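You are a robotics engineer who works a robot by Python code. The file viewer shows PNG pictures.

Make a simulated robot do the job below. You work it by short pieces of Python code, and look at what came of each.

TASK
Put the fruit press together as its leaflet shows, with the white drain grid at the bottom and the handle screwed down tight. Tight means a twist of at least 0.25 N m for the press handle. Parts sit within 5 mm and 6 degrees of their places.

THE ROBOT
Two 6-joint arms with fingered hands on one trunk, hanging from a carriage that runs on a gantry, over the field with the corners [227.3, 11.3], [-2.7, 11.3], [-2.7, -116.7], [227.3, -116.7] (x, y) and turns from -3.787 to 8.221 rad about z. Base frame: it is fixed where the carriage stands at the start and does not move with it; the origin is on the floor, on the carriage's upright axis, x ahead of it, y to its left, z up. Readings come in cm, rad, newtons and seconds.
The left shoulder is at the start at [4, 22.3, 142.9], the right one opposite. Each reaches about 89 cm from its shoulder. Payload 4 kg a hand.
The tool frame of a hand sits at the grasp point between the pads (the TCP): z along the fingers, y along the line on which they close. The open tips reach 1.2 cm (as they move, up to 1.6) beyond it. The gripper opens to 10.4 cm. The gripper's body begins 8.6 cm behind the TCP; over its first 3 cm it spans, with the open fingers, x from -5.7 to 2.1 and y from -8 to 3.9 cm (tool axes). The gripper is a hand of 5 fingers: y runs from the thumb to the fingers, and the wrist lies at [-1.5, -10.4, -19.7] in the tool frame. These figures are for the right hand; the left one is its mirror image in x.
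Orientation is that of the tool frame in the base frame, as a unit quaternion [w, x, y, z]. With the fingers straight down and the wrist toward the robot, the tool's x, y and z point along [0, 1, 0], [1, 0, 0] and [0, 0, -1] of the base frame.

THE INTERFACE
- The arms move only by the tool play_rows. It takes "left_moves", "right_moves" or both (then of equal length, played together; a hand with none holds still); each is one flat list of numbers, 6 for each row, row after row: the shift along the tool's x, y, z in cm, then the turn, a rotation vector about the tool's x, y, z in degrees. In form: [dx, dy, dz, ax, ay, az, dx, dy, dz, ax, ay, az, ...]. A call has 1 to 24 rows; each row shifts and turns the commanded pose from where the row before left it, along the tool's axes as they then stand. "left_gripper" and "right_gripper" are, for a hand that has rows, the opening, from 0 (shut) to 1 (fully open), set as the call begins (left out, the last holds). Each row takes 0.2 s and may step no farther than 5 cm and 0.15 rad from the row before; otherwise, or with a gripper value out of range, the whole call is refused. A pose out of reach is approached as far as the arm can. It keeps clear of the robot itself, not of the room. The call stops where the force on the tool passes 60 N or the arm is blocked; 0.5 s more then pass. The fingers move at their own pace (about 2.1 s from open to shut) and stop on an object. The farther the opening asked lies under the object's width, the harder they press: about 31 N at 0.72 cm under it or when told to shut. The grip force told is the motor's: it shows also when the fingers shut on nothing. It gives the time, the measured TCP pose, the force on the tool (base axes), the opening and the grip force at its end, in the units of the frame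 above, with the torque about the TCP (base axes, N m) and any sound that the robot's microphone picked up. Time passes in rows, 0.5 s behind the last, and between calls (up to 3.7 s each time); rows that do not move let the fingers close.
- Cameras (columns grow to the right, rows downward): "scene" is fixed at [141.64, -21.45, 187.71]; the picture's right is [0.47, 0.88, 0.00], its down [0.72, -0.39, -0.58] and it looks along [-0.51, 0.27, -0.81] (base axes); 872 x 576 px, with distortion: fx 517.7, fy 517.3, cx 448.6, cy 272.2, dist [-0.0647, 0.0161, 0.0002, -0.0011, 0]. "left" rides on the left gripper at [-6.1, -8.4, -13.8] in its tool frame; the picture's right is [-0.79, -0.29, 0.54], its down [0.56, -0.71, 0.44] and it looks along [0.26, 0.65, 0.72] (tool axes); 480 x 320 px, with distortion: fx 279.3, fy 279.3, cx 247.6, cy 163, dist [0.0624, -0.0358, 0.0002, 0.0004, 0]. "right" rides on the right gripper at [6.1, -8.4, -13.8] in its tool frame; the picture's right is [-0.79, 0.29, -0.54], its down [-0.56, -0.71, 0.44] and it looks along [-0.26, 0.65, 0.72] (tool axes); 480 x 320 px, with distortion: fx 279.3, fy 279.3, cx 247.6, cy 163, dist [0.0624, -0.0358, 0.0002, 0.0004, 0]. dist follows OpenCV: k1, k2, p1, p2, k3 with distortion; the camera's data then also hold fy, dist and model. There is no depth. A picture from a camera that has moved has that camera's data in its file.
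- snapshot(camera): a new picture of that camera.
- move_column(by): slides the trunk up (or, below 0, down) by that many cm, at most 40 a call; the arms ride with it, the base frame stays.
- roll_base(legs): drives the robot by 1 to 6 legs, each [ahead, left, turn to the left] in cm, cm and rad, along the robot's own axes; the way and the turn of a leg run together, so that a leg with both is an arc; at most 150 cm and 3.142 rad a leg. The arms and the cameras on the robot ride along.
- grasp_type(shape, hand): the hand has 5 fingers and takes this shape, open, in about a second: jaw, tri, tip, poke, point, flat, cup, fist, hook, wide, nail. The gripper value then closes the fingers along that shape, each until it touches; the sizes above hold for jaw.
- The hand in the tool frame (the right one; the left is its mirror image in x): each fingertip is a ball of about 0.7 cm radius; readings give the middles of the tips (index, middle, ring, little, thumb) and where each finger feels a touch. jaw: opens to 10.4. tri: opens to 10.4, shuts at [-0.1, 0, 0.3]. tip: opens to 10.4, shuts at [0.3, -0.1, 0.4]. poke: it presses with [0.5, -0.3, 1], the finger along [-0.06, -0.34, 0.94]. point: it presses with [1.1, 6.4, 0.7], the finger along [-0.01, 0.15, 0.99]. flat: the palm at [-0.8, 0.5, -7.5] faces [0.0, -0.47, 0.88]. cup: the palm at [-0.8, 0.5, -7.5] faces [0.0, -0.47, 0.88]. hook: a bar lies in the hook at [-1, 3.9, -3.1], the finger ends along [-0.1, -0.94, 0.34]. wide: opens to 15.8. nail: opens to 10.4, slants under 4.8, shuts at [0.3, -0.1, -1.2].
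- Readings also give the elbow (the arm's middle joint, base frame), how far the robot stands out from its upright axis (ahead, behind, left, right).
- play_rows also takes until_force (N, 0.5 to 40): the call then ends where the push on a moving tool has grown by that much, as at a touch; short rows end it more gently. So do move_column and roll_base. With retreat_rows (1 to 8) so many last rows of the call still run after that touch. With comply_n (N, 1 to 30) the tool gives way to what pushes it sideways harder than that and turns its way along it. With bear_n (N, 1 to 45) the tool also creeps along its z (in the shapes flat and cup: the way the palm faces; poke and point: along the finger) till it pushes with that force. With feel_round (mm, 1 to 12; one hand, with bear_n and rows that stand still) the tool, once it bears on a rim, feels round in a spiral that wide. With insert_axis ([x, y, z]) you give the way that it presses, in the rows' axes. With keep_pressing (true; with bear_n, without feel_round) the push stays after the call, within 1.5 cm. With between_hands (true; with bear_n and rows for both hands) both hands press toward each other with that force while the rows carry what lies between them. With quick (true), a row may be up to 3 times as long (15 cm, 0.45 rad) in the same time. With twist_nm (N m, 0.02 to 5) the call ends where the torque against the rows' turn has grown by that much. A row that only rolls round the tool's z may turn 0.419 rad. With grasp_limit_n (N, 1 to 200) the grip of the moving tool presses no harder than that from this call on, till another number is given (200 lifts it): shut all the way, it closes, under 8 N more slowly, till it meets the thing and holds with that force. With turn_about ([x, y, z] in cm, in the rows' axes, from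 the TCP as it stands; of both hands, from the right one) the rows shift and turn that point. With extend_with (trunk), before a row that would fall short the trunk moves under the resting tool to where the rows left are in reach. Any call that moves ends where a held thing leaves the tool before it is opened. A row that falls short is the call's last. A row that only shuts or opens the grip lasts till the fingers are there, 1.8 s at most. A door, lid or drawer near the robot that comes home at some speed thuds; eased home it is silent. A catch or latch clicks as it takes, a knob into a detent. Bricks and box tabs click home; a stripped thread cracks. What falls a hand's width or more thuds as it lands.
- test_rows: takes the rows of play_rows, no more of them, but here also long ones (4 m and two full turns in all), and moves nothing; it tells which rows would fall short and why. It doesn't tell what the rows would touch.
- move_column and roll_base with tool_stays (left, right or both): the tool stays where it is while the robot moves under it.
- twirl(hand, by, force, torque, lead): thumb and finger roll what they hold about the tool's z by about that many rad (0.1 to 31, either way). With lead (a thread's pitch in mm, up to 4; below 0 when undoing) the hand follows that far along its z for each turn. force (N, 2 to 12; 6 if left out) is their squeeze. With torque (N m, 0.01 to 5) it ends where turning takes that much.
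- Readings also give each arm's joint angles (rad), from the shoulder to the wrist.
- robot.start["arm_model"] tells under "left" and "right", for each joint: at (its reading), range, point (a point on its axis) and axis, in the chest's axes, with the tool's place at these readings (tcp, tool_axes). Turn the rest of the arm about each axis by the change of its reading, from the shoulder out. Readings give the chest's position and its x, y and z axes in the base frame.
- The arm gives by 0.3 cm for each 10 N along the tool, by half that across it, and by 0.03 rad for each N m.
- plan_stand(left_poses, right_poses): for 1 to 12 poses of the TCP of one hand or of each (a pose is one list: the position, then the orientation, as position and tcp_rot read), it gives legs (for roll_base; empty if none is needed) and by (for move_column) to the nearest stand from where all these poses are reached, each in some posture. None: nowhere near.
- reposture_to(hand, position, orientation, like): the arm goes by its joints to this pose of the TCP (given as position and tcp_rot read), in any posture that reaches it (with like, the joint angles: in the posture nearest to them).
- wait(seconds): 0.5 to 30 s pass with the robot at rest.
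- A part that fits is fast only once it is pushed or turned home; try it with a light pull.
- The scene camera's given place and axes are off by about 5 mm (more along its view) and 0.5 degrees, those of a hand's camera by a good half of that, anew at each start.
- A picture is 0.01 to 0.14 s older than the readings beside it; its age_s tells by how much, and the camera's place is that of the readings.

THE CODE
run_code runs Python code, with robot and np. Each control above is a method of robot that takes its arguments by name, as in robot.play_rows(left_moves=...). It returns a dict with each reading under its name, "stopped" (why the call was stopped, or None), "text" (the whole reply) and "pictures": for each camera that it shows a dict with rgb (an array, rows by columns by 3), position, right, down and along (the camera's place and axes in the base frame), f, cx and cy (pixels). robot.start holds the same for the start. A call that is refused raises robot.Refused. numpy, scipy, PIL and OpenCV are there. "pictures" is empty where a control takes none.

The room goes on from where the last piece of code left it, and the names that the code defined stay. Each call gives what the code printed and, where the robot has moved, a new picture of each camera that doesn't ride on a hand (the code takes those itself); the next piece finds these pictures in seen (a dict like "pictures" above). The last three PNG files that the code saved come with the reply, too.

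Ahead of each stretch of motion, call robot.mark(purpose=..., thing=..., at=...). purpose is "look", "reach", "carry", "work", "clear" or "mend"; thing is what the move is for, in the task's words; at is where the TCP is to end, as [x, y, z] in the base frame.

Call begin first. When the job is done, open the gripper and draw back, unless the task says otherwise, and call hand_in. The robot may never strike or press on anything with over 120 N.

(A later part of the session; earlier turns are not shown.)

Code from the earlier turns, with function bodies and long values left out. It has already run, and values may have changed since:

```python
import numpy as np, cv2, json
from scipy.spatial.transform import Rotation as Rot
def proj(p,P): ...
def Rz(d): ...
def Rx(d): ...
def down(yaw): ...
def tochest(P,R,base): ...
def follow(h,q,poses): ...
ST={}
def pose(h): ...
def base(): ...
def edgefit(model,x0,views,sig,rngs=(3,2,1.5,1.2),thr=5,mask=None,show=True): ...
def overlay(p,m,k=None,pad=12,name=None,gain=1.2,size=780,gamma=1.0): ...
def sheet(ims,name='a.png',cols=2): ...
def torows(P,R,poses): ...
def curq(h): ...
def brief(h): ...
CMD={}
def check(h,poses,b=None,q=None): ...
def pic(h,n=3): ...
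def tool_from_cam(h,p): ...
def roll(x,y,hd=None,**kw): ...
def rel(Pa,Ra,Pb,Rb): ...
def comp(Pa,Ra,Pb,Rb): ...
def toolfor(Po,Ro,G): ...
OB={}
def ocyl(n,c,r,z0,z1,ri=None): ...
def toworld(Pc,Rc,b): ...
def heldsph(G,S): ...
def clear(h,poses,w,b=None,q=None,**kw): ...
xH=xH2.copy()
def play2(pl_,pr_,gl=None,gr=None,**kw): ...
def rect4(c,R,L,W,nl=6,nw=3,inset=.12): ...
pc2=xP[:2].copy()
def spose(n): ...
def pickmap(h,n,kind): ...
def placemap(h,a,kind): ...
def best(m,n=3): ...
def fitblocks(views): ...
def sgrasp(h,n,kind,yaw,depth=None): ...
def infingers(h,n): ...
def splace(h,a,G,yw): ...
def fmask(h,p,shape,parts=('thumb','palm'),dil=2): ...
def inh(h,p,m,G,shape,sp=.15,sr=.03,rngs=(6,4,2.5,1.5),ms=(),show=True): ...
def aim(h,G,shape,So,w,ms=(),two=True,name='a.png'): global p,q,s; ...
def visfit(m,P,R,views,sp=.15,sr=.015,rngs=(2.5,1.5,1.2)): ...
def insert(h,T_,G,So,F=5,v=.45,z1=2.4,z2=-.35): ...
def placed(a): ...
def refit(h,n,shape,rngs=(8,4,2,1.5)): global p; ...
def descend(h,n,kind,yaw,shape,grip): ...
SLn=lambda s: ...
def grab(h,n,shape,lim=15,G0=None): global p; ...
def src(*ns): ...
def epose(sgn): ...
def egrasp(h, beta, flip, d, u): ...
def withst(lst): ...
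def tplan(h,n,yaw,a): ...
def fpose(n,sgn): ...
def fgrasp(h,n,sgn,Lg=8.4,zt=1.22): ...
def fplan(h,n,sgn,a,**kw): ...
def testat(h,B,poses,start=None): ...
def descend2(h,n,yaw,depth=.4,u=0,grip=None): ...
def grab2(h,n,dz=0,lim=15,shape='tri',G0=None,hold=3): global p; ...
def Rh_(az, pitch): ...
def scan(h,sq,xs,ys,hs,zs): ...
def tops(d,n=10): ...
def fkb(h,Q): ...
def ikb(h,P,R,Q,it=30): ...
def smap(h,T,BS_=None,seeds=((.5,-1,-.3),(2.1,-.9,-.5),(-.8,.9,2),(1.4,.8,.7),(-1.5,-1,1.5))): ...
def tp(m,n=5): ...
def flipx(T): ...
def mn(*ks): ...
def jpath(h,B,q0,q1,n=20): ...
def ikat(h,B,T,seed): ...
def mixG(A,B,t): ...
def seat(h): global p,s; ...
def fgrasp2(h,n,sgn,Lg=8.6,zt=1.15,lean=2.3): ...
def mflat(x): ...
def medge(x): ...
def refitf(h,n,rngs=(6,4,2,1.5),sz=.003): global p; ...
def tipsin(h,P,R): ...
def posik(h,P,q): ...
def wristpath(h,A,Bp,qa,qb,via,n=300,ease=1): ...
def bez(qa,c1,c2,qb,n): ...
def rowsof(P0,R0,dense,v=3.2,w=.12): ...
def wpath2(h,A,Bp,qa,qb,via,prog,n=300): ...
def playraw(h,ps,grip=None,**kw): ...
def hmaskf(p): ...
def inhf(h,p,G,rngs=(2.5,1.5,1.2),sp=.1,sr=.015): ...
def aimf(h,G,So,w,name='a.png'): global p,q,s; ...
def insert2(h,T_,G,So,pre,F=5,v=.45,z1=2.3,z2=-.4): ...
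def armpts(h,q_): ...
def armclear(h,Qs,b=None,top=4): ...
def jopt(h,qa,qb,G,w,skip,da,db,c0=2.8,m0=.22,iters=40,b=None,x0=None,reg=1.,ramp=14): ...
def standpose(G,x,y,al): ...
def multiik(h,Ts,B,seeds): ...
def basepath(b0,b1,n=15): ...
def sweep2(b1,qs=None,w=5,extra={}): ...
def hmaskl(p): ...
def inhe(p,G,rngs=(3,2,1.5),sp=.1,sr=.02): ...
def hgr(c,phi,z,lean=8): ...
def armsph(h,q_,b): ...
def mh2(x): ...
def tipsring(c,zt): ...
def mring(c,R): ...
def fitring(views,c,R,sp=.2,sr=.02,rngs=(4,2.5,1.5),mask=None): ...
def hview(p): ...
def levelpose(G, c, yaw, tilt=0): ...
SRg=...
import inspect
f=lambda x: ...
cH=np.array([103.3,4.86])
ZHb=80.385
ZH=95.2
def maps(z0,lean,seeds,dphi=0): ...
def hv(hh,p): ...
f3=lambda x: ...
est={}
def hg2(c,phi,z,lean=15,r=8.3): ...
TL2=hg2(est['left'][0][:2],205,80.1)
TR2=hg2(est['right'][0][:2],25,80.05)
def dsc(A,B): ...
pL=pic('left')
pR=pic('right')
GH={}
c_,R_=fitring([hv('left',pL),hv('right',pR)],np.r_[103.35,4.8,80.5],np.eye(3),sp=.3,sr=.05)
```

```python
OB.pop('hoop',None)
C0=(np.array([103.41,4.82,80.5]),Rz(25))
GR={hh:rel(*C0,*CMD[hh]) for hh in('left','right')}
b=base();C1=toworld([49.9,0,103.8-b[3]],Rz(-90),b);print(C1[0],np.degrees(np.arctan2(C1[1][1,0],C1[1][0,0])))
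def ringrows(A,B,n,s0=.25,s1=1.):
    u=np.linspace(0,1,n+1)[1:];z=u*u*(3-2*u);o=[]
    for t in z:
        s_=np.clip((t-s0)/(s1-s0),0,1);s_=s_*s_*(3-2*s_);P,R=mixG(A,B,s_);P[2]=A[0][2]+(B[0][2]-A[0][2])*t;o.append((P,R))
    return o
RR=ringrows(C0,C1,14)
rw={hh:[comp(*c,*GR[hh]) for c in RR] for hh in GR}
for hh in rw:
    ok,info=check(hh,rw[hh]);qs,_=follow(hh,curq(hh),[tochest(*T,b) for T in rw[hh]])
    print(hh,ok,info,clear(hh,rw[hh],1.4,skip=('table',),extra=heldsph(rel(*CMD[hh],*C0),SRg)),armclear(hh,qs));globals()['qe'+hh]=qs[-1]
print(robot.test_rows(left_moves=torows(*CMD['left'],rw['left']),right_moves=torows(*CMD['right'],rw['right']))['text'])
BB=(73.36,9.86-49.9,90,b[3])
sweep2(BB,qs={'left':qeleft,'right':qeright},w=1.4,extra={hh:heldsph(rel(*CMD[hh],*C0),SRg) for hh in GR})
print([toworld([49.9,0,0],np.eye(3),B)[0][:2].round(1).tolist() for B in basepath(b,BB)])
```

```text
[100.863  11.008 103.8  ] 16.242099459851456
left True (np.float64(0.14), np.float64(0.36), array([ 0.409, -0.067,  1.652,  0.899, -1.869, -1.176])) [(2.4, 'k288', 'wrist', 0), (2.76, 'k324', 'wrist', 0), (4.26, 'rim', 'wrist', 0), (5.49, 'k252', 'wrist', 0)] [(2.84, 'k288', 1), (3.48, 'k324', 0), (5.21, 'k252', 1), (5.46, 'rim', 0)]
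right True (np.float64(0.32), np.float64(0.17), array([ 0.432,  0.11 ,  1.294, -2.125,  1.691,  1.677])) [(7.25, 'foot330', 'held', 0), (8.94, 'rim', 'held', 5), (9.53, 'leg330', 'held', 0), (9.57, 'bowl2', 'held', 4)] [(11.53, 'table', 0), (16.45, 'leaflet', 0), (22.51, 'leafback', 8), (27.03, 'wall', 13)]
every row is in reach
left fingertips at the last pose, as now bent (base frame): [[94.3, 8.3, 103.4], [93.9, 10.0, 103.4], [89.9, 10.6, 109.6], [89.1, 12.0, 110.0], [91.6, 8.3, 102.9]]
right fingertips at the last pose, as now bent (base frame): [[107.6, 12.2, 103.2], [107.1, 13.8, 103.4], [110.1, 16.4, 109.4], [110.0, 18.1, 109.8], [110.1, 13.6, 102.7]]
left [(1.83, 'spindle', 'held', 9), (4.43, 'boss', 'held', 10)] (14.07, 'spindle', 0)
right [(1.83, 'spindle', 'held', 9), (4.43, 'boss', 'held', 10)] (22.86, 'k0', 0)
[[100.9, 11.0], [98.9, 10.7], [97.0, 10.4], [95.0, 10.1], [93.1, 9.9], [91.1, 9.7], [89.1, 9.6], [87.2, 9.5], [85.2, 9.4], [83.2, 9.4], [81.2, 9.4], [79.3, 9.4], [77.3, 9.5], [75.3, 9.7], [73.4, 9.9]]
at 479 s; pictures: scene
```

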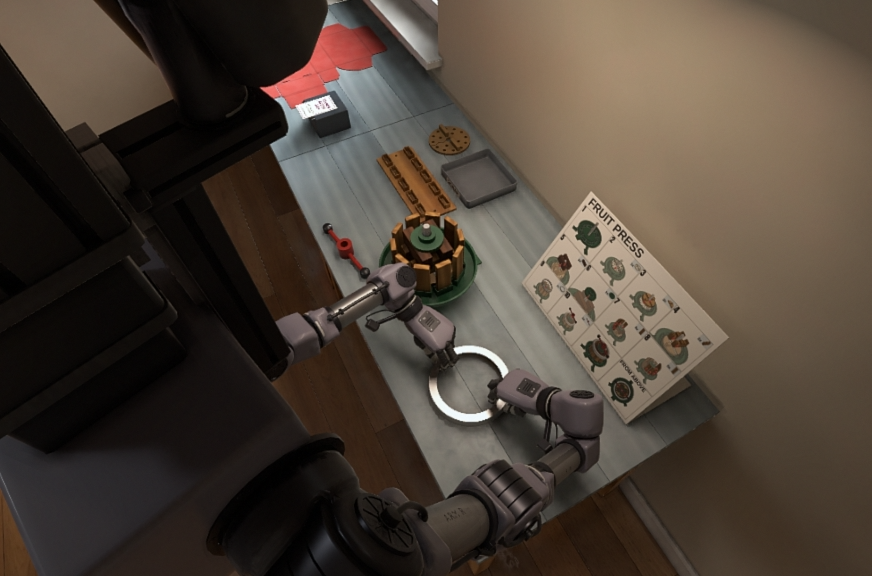

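```python
robot.mark(purpose='carry',thing='hoop',at=[81.66,9.86,94.9])
r=play2(rw['left'][:3],rw['right'][:3])
def ringnow(c0,R0=np.eye(3),name='/tmp/a.png',verbose=True):
    global pL,pR
    pL=pic('left');pR=pic('right');o={}
    for hh,p_ in(('left',pL),('right',pR)):
        Pt,Rt=tool_from_cam(hh,p_);c1,R1=comp(Pt,Rt,*GI[hh]);c1,R1=fitring([hv(hh,p_)],c1,R1,sp=.2,sr=.03,rngs=(3,2,1.5));o[hh]=(c1,R1,Pt,Rt)
        X=(np.array(ST[hh+'_fingertips'],float)[[0,1,4]]@Rt.T+Pt-c1)@R1;print(hh,c1,R1[:,2],np.c_[np.linalg.norm(X[:,:2],axis=1),X[:,2]].round(2).tolist())
    sheet([overlay(pL,mring(*o['left'][:2]),pad=30,gain=1.6),overlay(pR,mring(*o['right'][:2]),pad=30)],name);return o
GI={hh:rel(*comp(*C0,*GR[hh]),*C0) for hh in GR}
o=ringnow(None)
```

```text
left t 480.8 P [95.65  1.09 82.98] yaw 24.7 z-axis [ 0.232  0.108 -0.967] F [-1.2, -1.6, -2.2] T [-0.06, 0.12, 0.01] w 1.25 g 19.9 stopped: None
    left_touch: [[-0.68, 0.86, 0.27], [1.05, 1.0, 0.18], -, -, [-0.01, -1.01, 0.45]]
    right_touch: [[0.7, 0.91, 0.11], [-0.96, 1.04, 0.19], -, -, [0.02, -0.99, 0.36]]
    left joints allow a turn about the tool's z of: [1.571, -0.698]
    right joints allow a turn about the tool's z of: [1.571, -0.524]
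right t 480.8 P [110.83   8.17  82.78] yaw -155.0 z-axis [-0.232 -0.106 -0.967] F [1.4, 0.0, -3.5] T [0.09, -0.16, 0.04] w 1.33 g 20.1 stopped: None
    left_touch: [[-0.68, 0.86, 0.27], [1.05, 1.0, 0.18], -, -, [-0.01, -1.01, 0.45]]
    right_touch: [[0.7, 0.91, 0.11], [-0.96, 1.04, 0.19], -, -, [0.02, -0.99, 0.36]]
    left joints allow a turn about the tool's z of: [1.571, -0.698]
    right joints allow a turn about the tool's z of: [1.571, -0.524]
n [61] med 0.1281101173712129 x [103.304   4.61   83.2     0.002  -0.003]
left [103.304   4.61   83.2  ] [-0.001 -0.001  1.   ] [[7.06, -0.36], [6.94, -0.33], [9.66, -0.9]]
n [65] med 0.1445140751748137 x [103.348   4.771  83.174  -0.003  -0.   ]
right [103.348   4.771  83.174] [-0.001  0.     1.   ] [[7.06, -0.63], [7.03, -0.39], [9.66, -1.02]]
at 481 s; pictures: scene, a.png
```

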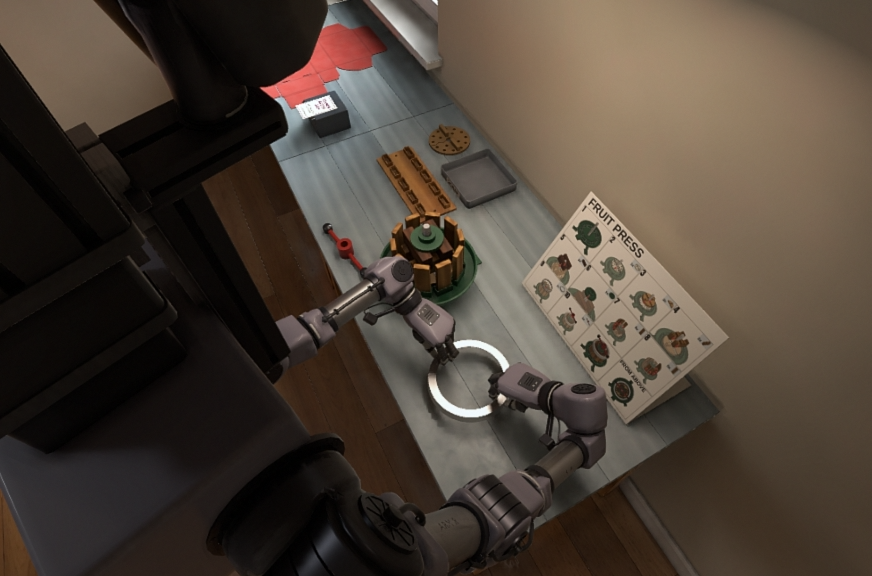

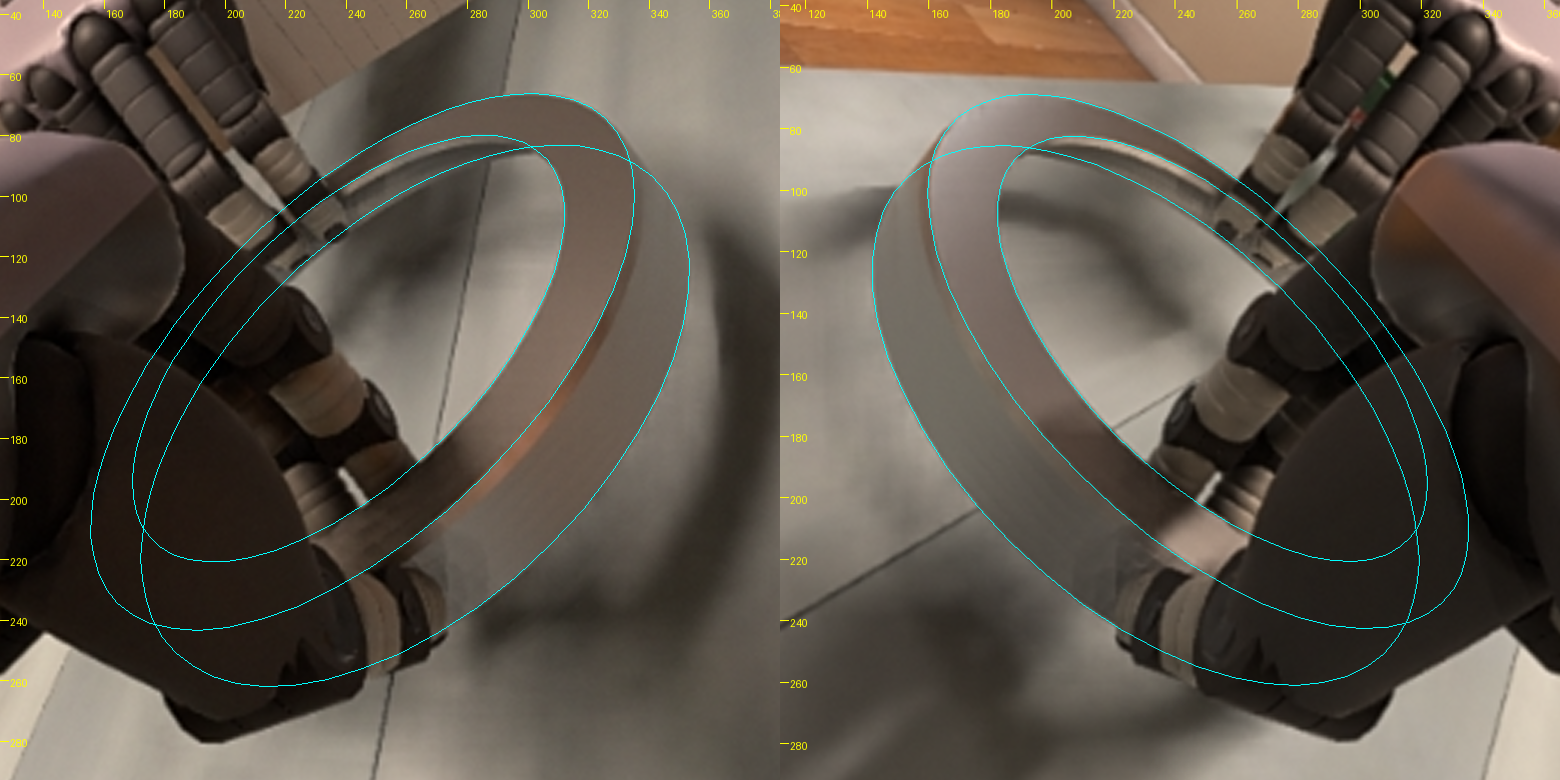

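```python
RR=ringrows(RR[2],C1,13,s0=.15)
rw={hh:[comp(*c,*GR[hh]) for c in RR] for hh in GR}
r=play2(rw['left'],rw['right'])
o=ringnow(None);print(base())
```

```text
left t 483.9 P [ 92.74   8.52 103.49] yaw 16.2 z-axis [ 0.25   0.075 -0.965] F [-0.9, 0.5, -2.1] T [-0.05, 0.1, -0.03] w 1.24 g 20.0 stopped: None
    left_touch: [[-0.71, 0.95, 0.33], [1.09, 0.96, 0.28], -, -, [0.06, -1.1, 0.38]]
    right_touch: [[0.76, 0.93, 0.1], [-1.0, 0.88, 0.24], -, -, [0.12, -0.99, 0.36]]
    left joints allow a turn about the tool's z of: [0.175, -0.698]
    right joints allow a turn about the tool's z of: [1.222, -0.524]
right t 483.9 P [108.62  13.12 103.31] yaw -163.9 z-axis [-0.254 -0.067 -0.965] F [0.8, 0.1, -1.7] T [0.05, -0.17, 0.06] w 1.31 g 20.1 stopped: None
    left_touch: [[-0.71, 0.95, 0.33], [1.09, 0.96, 0.28], -, -, [0.06, -1.1, 0.38]]
    right_touch: [[0.76, 0.93, 0.1], [-1.0, 0.88, 0.24], -, -, [0.12, -0.99, 0.36]]
    left joints allow a turn about the tool's z of: [0.175, -0.698]
    right joints allow a turn about the tool's z of: [1.222, -0.524]
n [68] med 0.12636038299069377 x [100.913  10.947 103.796  -0.022  -0.008]
left [100.913  10.947 103.796] [-0.007  0.02   1.   ] [[7.06, -0.34], [6.95, -0.27], [9.66, -0.87]]
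n [73] med 0.16015628692243258 x [100.878  10.912 103.784  -0.014  -0.012]
right [100.878  10.912 103.784] [-0.008  0.01   1.   ] [[6.96, -0.73], [6.94, -0.47], [9.56, -1.13]]
(114.82, -36.91, np.float64(106.24209945985145), 142.73)
at 484 s; pictures: scene, a.png
```

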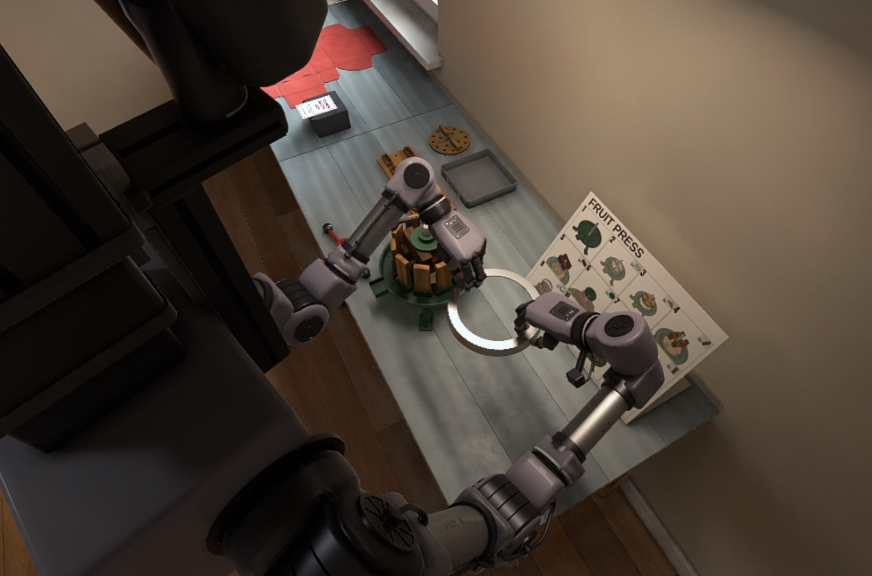

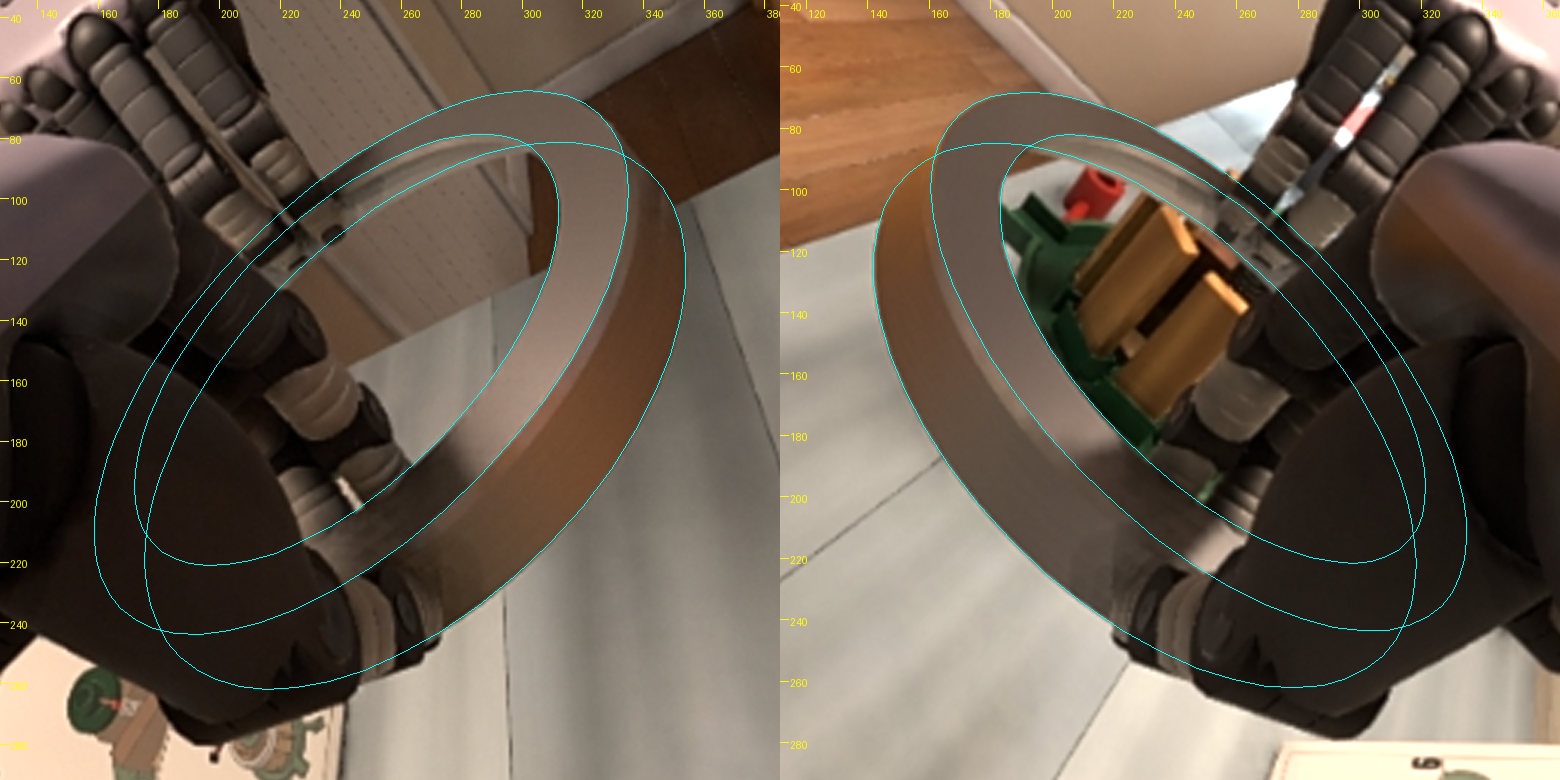

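```python
b=base();cm=(o['left'][0]+o['right'][0])/2;cc=tochest(cm,np.eye(3),b)[0];print(cc)
cmdc={hh:tochest(*CMD[hh],b) for hh in GR}
BB=(pc2[0]+cc[1],pc2[1]-cc[0],90)
r=roll(*BB);brief('left');brief('right')
o=ringnow(None)
```

```text
[ 49.825  -0.011 -38.94 ]
base [ 72.77 -40.21  90.22 142.76] None []
left t 486.6 P [ 64.05   9.71 103.63] yaw 0.1 z-axis [ 0.258  0.003 -0.966] F [-0.1, -0.6, -2.4] T [0.0, 0.12, -0.06] w 1.25 g 20.5 stopped: None
    left_touch: [[-0.62, 0.85, 0.38], [1.12, 0.94, 0.2], -, -, [-0.02, -0.94, 0.4]]
    right_touch: [[0.69, 0.9, 0.04], [-1.07, 0.87, 0.19], -, -, [-0.08, -1.0, 0.43]]
right t 486.6 P [ 80.66   9.87 103.44] yaw -179.8 z-axis [-0.261  0.002 -0.965] F [-0.1, 0.6, -1.7] T [-0.03, -0.16, 0.06] w 1.31 g 20.1 stopped: None
    left_touch: [[-0.62, 0.85, 0.38], [1.12, 0.94, 0.2], -, -, [-0.02, -0.94, 0.4]]
    right_touch: [[0.69, 0.9, 0.04], [-1.07, 0.87, 0.19], -, -, [-0.08, -1.0, 0.43]]
n [72] med 0.22166832479188586 x [ 72.346   9.841 103.938  -0.02    0.001]
left [ 72.346   9.841 103.938] [0.    0.018 1.   ] [[6.87, -0.47], [6.76, -0.41], [9.54, -0.92]]
n [64] med 0.14561519273099705 x [ 72.456   9.825 103.875  -0.021  -0.008]
right [ 72.456   9.825 103.875] [-0.004  0.018  1.   ] [[6.93, -0.73], [6.9, -0.46], [9.52, -1.13]]
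at 487 s; pictures: scene, a.png
```

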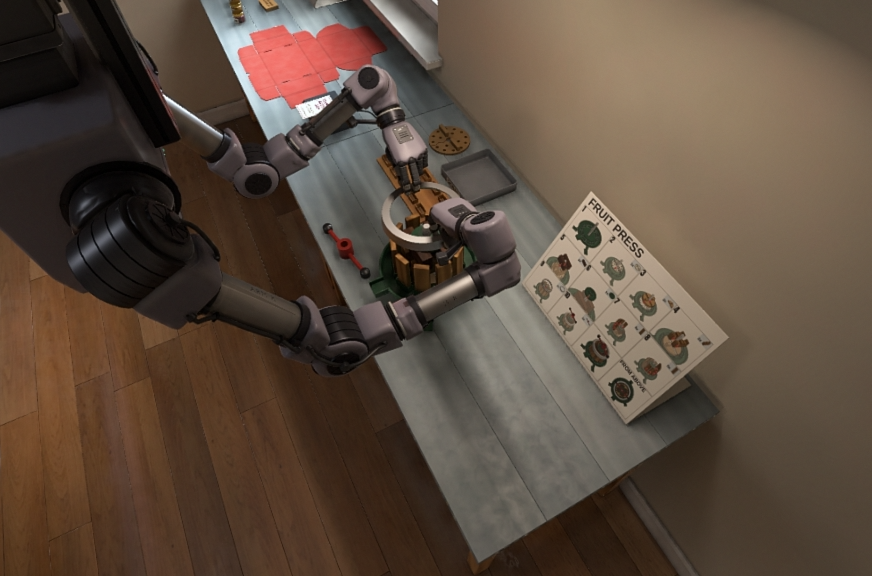

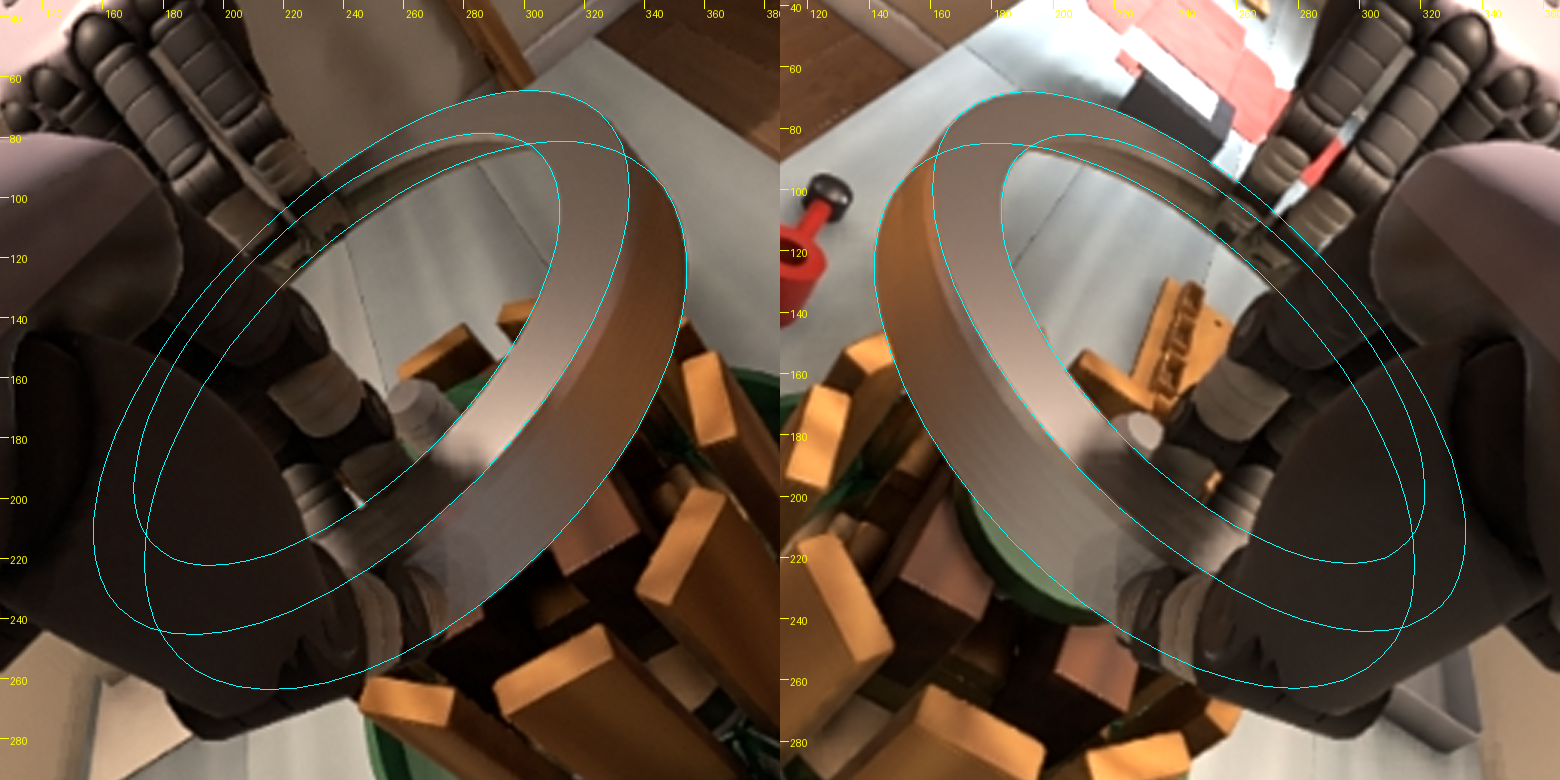

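```python
for k_ in OB:
    if k_.startswith('k'):
        o_=OB[k_];top=o_[1]+o_[2][:,2]*o_[3][2];print(k_,top.round(2),round(np.linalg.norm(top[:2]-pc2),2),o_[3],o_[2][:,2].round(3))
```

```text
k144 [66.99 14.49 94.91] 7.88 [1.71 0.54 5.38] [0. 0. 1.]
k216 [66.99  5.23 94.91] 7.88 [1.71 0.54 5.38] [0. 0. 1.]
k108 [70.93 17.35 94.91] 7.88 [1.71 0.54 5.38] [0. 0. 1.]
k252 [70.93  2.37 94.91] 7.88 [1.71 0.54 5.38] [0. 0. 1.]
k180 [65.48  9.86 94.91] 7.88 [1.71 0.54 5.38] [0. 0. 1.]
k324 [79.73  5.23 94.91] 7.88 [1.71 0.54 5.38] [0. 0. 1.]
k36 [79.73 14.49 94.91] 7.88 [1.71 0.54 5.38] [0. 0. 1.]
k0 [81.24  9.86 94.91] 7.88 [1.71 0.54 5.38] [0. 0. 1.]
k72 [75.79 17.35 94.91] 7.88 [1.71 0.54 5.38] [0. 0. 1.]
k288 [75.79  2.37 94.91] 7.88 [1.71 0.54 5.38] [0. 0. 1.]
at 487 s; pictures: none, as the robot has not moved
```

```python
def ringmask(p,c,R,dil=2):
    M=np.zeros(p['rgb'].shape[:2],np.uint8);a=np.linspace(0,2*np.pi,73);E=np.c_[np.cos(a),np.sin(a),0*a]
    rings=[proj(p,c+(E*r_+[0,0,z_])@R.T) for r_,z_ in((7.34,-.33),(7.34,0),(9.0,0),(9.29,-2.27))]
    for A,B in zip(rings[:-1],rings[1:]):
        for i in range(72):cv2.fillConvexPoly(M,np.round([A[i],A[i+1],B[i+1],B[i]]).astype(np.int32),1)
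    return cv2.dilate(M,np.ones((2*dil+1,2*dil+1),np.uint8))>0
def mstaves(d,ang=range(0,360,36),dr={}):
    m=[]
    for a in ang:m+=rect4(np.r_[pc2+(7.876+dr.get(a,0))*Rz(a)[:2,0],94.89]+d,Rz(a+90),3.42,1.08)
    return m
def pressoff(o,name='/tmp/a.png',ang={'left':(180,216,252,288,324,0,36),'right':(0,324,288,252,216,180,144)}):
    out={};ims=[]
    for hh,p_ in(('left',pL),('right',pR)):
        v_=hv(hh,p_);v_['mask']=v_['mask']|ringmask(p_,*o[hh][:2])
        d=edgefit(lambda x:mstaves(x,ang[hh]),[0,0,0],[v_],[.3,.3,.15],rngs=(4,2.5,1.5));out[hh]=d
        print(hh,'press-ring',(np.r_[pc2,ZH]+d-o[hh][0]).round(2));ims.append(overlay(p_,mstaves(d)+mring(*o[hh][:2]),pad=10,gain=1.4))
    sheet(ims,name);return out
dd=pressoff(o)
```

```text
n [78] med 0.2439033522670323 x [0.162 0.058 0.079]
left press-ring [ 1.18  0.08 -8.66]
n [76] med 0.2713501466892265 x [-0.197  0.069  0.081]
right press-ring [ 0.71  0.11 -8.59]
at 487 s; pictures: a.png
```

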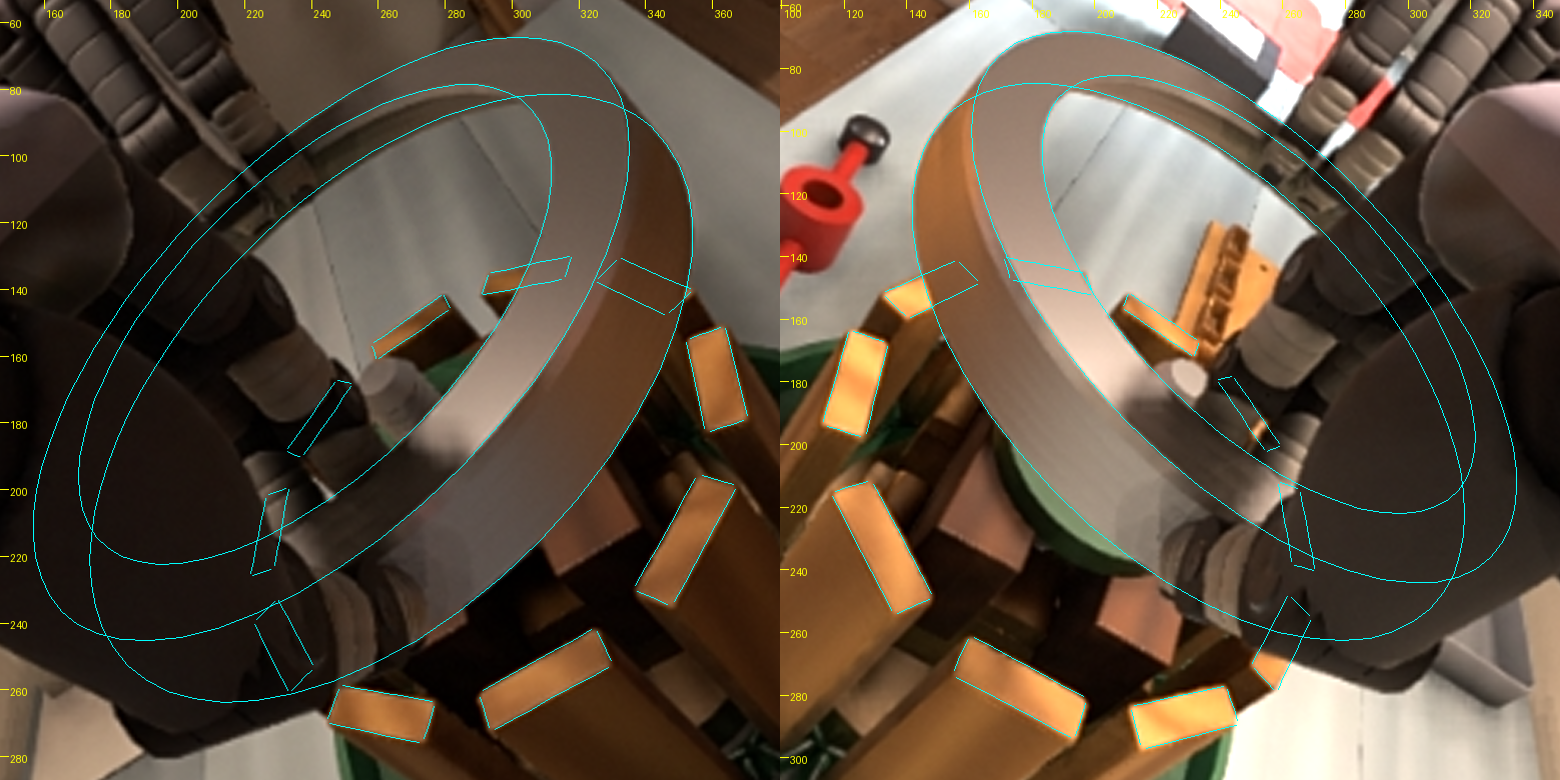

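```python
b=base()
for hh in GR:CMD[hh]=toworld(*cmdc[hh],b);print(hh,CMD[hh][0],pose(hh)[0])
mid=(CMD['left'][0]+CMD['right'][0])/2
def rigid(d,rv_=(0,0,0),ts=((.12,.3),(.35,.7),(.62,.95),(.85,1),(1,1))):
    mid=(CMD['left'][0]+CMD['right'][0])/2;o={}
    for hh in('left','right'):
        P,R=CMD[hh];o[hh]=[]
        for t,s_ in ts:
            Q=Rot.from_rotvec(np.array(rv_,float)*s_).as_matrix();o[hh].append((mid+Q@(P-mid)+np.array(d,float)*[s_,s_,t],Q@R))
    return o
rw=rigid([.95,.09,-5.6],(.016,0,0))
r=play2(rw['left'],rw['right'],until_force=6)
o=ringnow(None);dd=pressoff(o)
```

```text
left [ 64.272   9.776 103.43 ] [ 64.05   9.71 103.63]
right [ 80.856   9.707 103.38 ] [ 80.66   9.87 103.44]
left t 490.1 P [64.97  9.6  97.94] yaw -0.1 z-axis [ 0.263  0.017 -0.965] F [2.4, 0.2, -1.0] T [0.01, 0.09, -0.01] w 1.24 g 19.7 stopped: None
    left_touch: [[-0.68, 0.87, 0.35], [1.14, 0.86, 0.23], -, -, [0.05, -1.03, 0.36]]
    right_touch: [[0.7, 1.01, 0.09], [-0.98, 1.02, 0.22], -, -, [-0.06, -1.0, 0.35]]
    left joints allow a turn about the tool's z of: [0.524, -0.698]
    right joints allow a turn about the tool's z of: [1.222, -0.873]
right t 490.1 P [81.66  9.79 97.73] yaw -179.4 z-axis [-0.264  0.016 -0.964] F [-2.3, -0.3, -3.0] T [0.03, -0.18, 0.04] w 1.31 g 19.5 stopped: None
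    left_touch: [[-0.68, 0.87, 0.35], [1.14, 0.86, 0.23], -, -, [0.05, -1.03, 0.36]]
    right_touch: [[0.7, 1.01, 0.09], [-0.98, 1.02, 0.22], -, -, [-0.06, -1.0, 0.35]]
    left joints allow a turn about the tool's z of: [0.524, -0.698]
    right joints allow a turn about the tool's z of: [1.222, -0.873]
n [70] med 0.13323914494310832 x [73.162  9.879 98.245 -0.008  0.004]
left [73.162  9.879 98.245] [ 0.001 -0.007  1.   ] [[6.83, -0.5], [6.7, -0.46], [9.45, -1.17]]
n [73] med 0.13190875118005843 x [73.58   9.81  98.291 -0.014 -0.015]
right [73.58   9.81  98.291] [-0.012 -0.004  1.   ] [[6.87, -0.65], [6.88, -0.52], [9.49, -1.2]]
n [35] med 0.21511739476088626 x [ 0.152  0.076 -0.078]
left press-ring [ 0.35  0.06 -3.12]
n [35] med 0.2821999068620992 x [-0.197 -0.001 -0.056]
right press-ring [-0.42  0.05 -3.15]
at 490 s; pictures: scene, a.png
```

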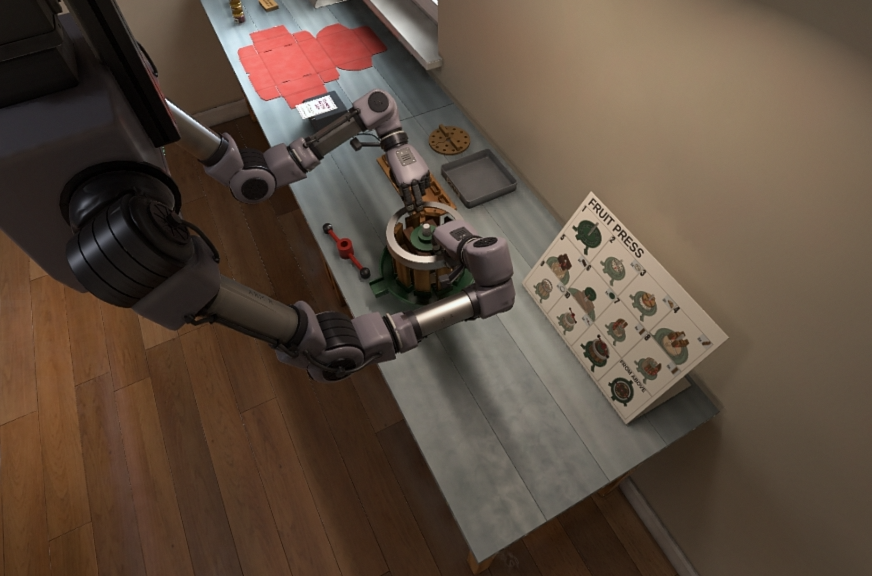

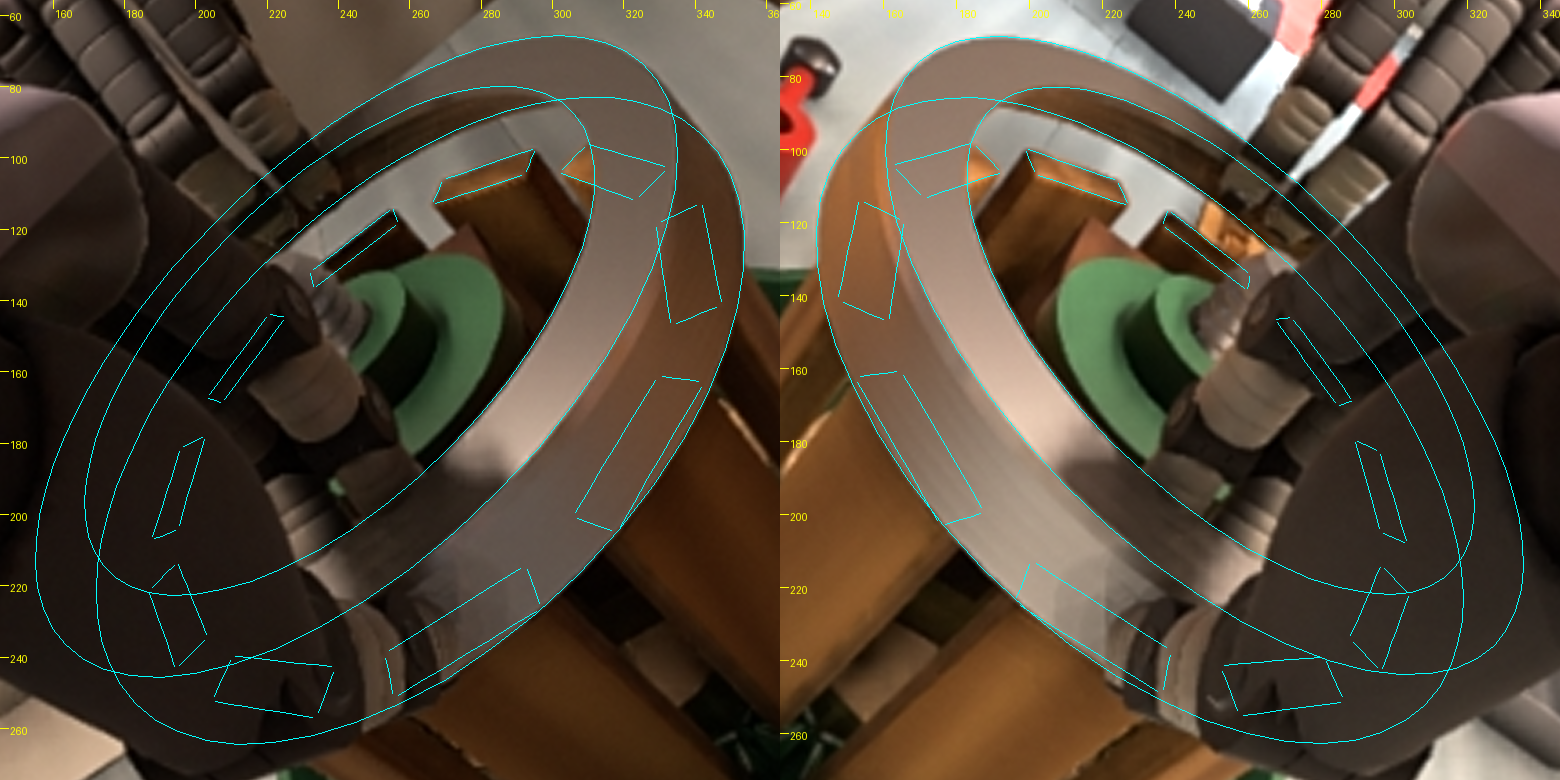

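```python
rw=rigid([0,0,-3.1],(-.003,0,0),ts=[(t,1) for t in(.12,.26,.38,.48,.58,.68,.76,.83,.89,.95,1)])
z0={hh:pose(hh)[0][2] for hh in GR};cmd0=dict(CMD)
r=play2(rw['left'],rw['right'],until_force=4)
print({hh:pose(hh)[0][2]-z0[hh] for hh in GR})
o=ringnow(None);dd=pressoff(o)
```

```text
left t 493.0 P [65.    9.95 95.14] yaw -0.3 z-axis [ 0.262  0.015 -0.965] F [-0.2, -0.8, -0.3] T [-0.01, 0.17, 0.01] w 1.24 g 20.2 stopped: stopped in row 11 (left hand): the force on the tool changed by as much as was asked; the commanded pose now lies on the row's line, as far along as the tool got
    left_touch: [[-0.65, 0.92, 0.26], [1.09, 0.92, 0.23], -, -, [-0.04, -0.96, 0.36]]
    right_touch: [[0.69, 0.86, 0.21], [-1.0, 1.02, 0.22], -, -, [0.07, -1.04, 0.43]]
    left joints allow a turn about the tool's z of: [0.698, -0.698]
    right joints allow a turn about the tool's z of: [1.396, -1.222]
    stopped in row 11 (left hand): the force on the tool changed by as much as was asked; the commanded pose now lies on the row's line, as far along as the tool got
right t 493.0 P [81.48  9.87 94.96] yaw -179.4 z-axis [-0.264  0.016 -0.964] F [-0.5, -0.5, -2.3] T [-0.01, -0.12, 0.05] w 1.37 g 19.7 stopped: stopped in row 11 (left hand): the force on the tool changed by as much as was asked; the commanded pose now lies on the row's line, as far along as the tool got
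    left_touch: [[-0.65, 0.92, 0.26], [1.09, 0.92, 0.23], -, -, [-0.04, -0.96, 0.36]]
    right_touch: [[0.69, 0.86, 0.21], [-1.0, 1.02, 0.22], -, -, [0.07, -1.04, 0.43]]
    left joints allow a turn about the tool's z of: [0.698, -0.698]
    right joints allow a turn about the tool's z of: [1.396, -1.222]
    stopped in row 11 (left hand): the force on the tool changed by as much as was asked; the commanded pose now lies on the row's line, as far along as the tool got
{'left': np.float64(-2.799999999999997), 'right': np.float64(-2.7700000000000102)}
n [77] med 0.12174772264432057 x [73.177 10.042 95.414 -0.01   0.008]
left [73.177 10.042 95.414] [ 0.006 -0.005  1.   ] [[6.83, -0.52], [6.71, -0.47], [9.41, -1.14]]
n [74] med 0.12893387503005788 x [73.511  9.947 95.53  -0.016 -0.011]
right [73.511  9.947 95.53 ] [-0.005 -0.002  1.   ] [[6.97, -0.69], [6.9, -0.52], [9.51, -1.18]]
n [0] med 0.0 x [0. 0. 0.]
left press-ring [ 0.18 -0.18 -0.21]
n [0] med 0.0 x [0. 0. 0.]
right press-ring [-0.15 -0.08 -0.33]
at 493 s; pictures: scene, a.png
```

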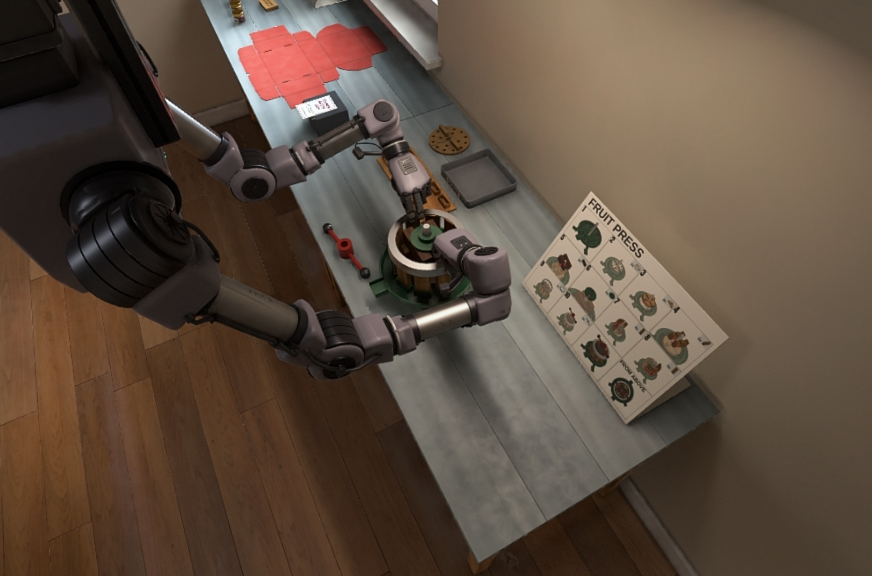

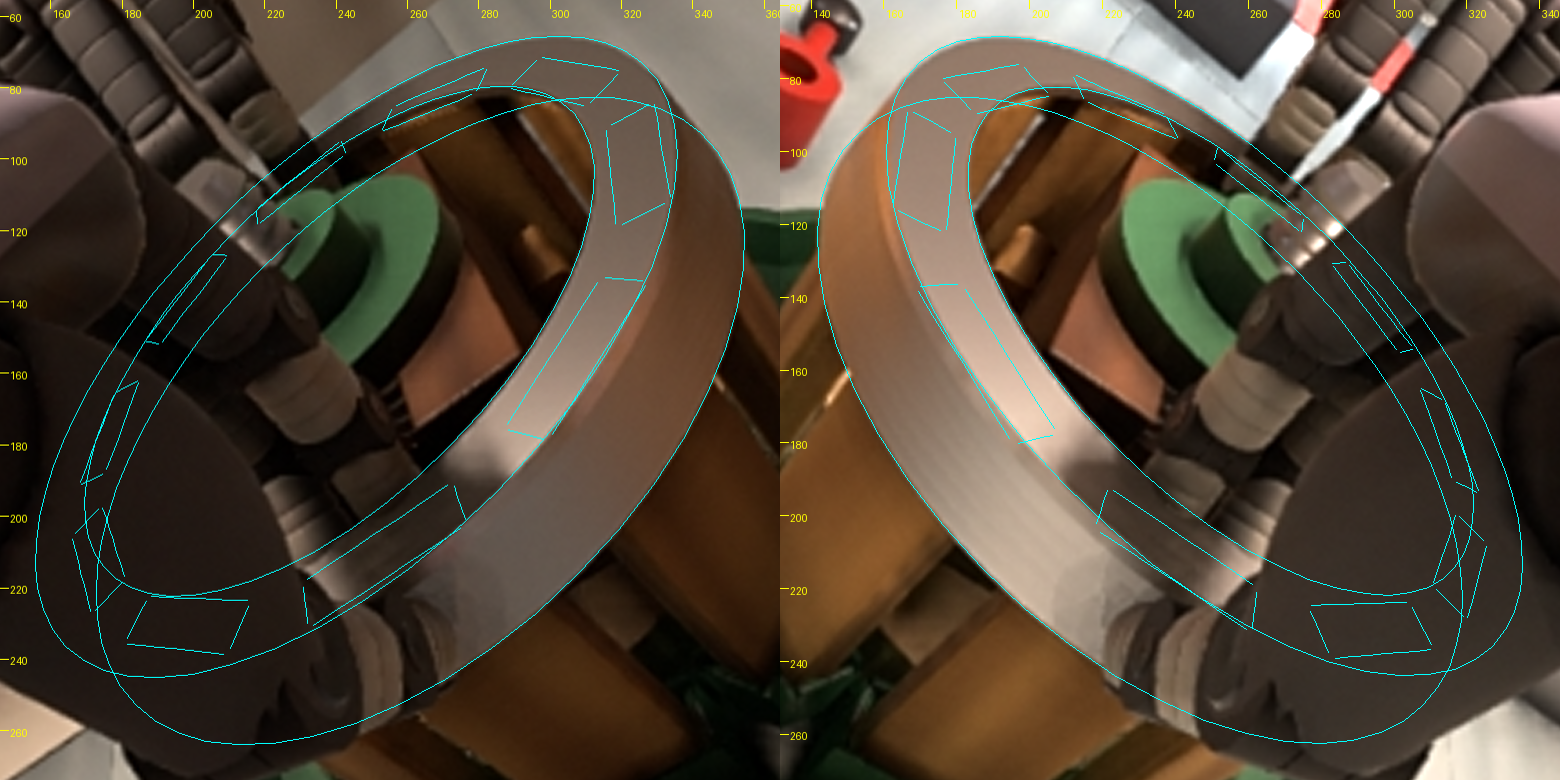

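```python
ocyl('hoop',pc2,9.3,92.9,95.3,7.34)
print(xH,OB['hub'],OB['handle'])
cHub=np.array([54.9,-5.4])
b=base();yaws=np.arange(-180,180,10)
SEEDS={'reg':((1.,-1,-1.),),'reg2':((-.5,-1,1.),),'flip':((-2.,1.2,1.5),),'flip2':((2.,1.2,-1.),)}
def yawscan(hh,c,z,B,lean=0):
    Ts=[(np.r_[c,z],down(y)@Rx(-lean)) for y in yaws];out={}
    for k,sd in SEEDS.items():
        sc,Q=multiik(hh,Ts,B,sd)[0];out[k]=(sc,Q)
    return out
def rng(sc,th=.15):return [int(y) for y,s_ in zip(yaws,sc) if s_>th]
for hh in('left','right'):
    for nm,c,z in(('pick',cHub,81.3),('spindle',pc2,102.5)):
        ys=yawscan(hh,c,z,b)
        for k in ys:print(hh,nm,k,rng(ys[k][0]))
```

```text
[37.488 -4.024 -2.043  2.057  3.847  0.979  9.504  1.333  0.381  2.6    0.545  1.454] ('cyl', array([54.917, -5.378]), 2.06, 78.12, 81.97, None) ('box', array([54.917, -5.378, 79.47 ]), array([[ 0.989, -0.148,  0.   ],
       [ 0.148,  0.989,  0.   ],
       [ 0.   ,  0.   ,  1.   ]]), array([10.85,  1.35,  1.35]))
left pick reg [-30, -20, -10, 0, 10, 20, 30, 40, 50, 60]
left pick reg2 [-30, -20, -10, 0, 10, 20, 30, 40, 50, 60]
left pick flip [-50, -40, -30, -20, -10, 0, 10, 20, 30, 40, 50, 60, 70]
left pick flip2 [0, 120, 130]
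left spindle reg []
left spindle reg2 []
left spindle flip [-10]
left spindle flip2 []
right pick reg []
right pick reg2 []
right pick flip []
right pick flip2 []
right spindle reg []
right spindle reg2 []
right spindle flip [-180, -170, 160, 170]
right spindle flip2 []
at 493 s; pictures: none, as the robot has not moved
```

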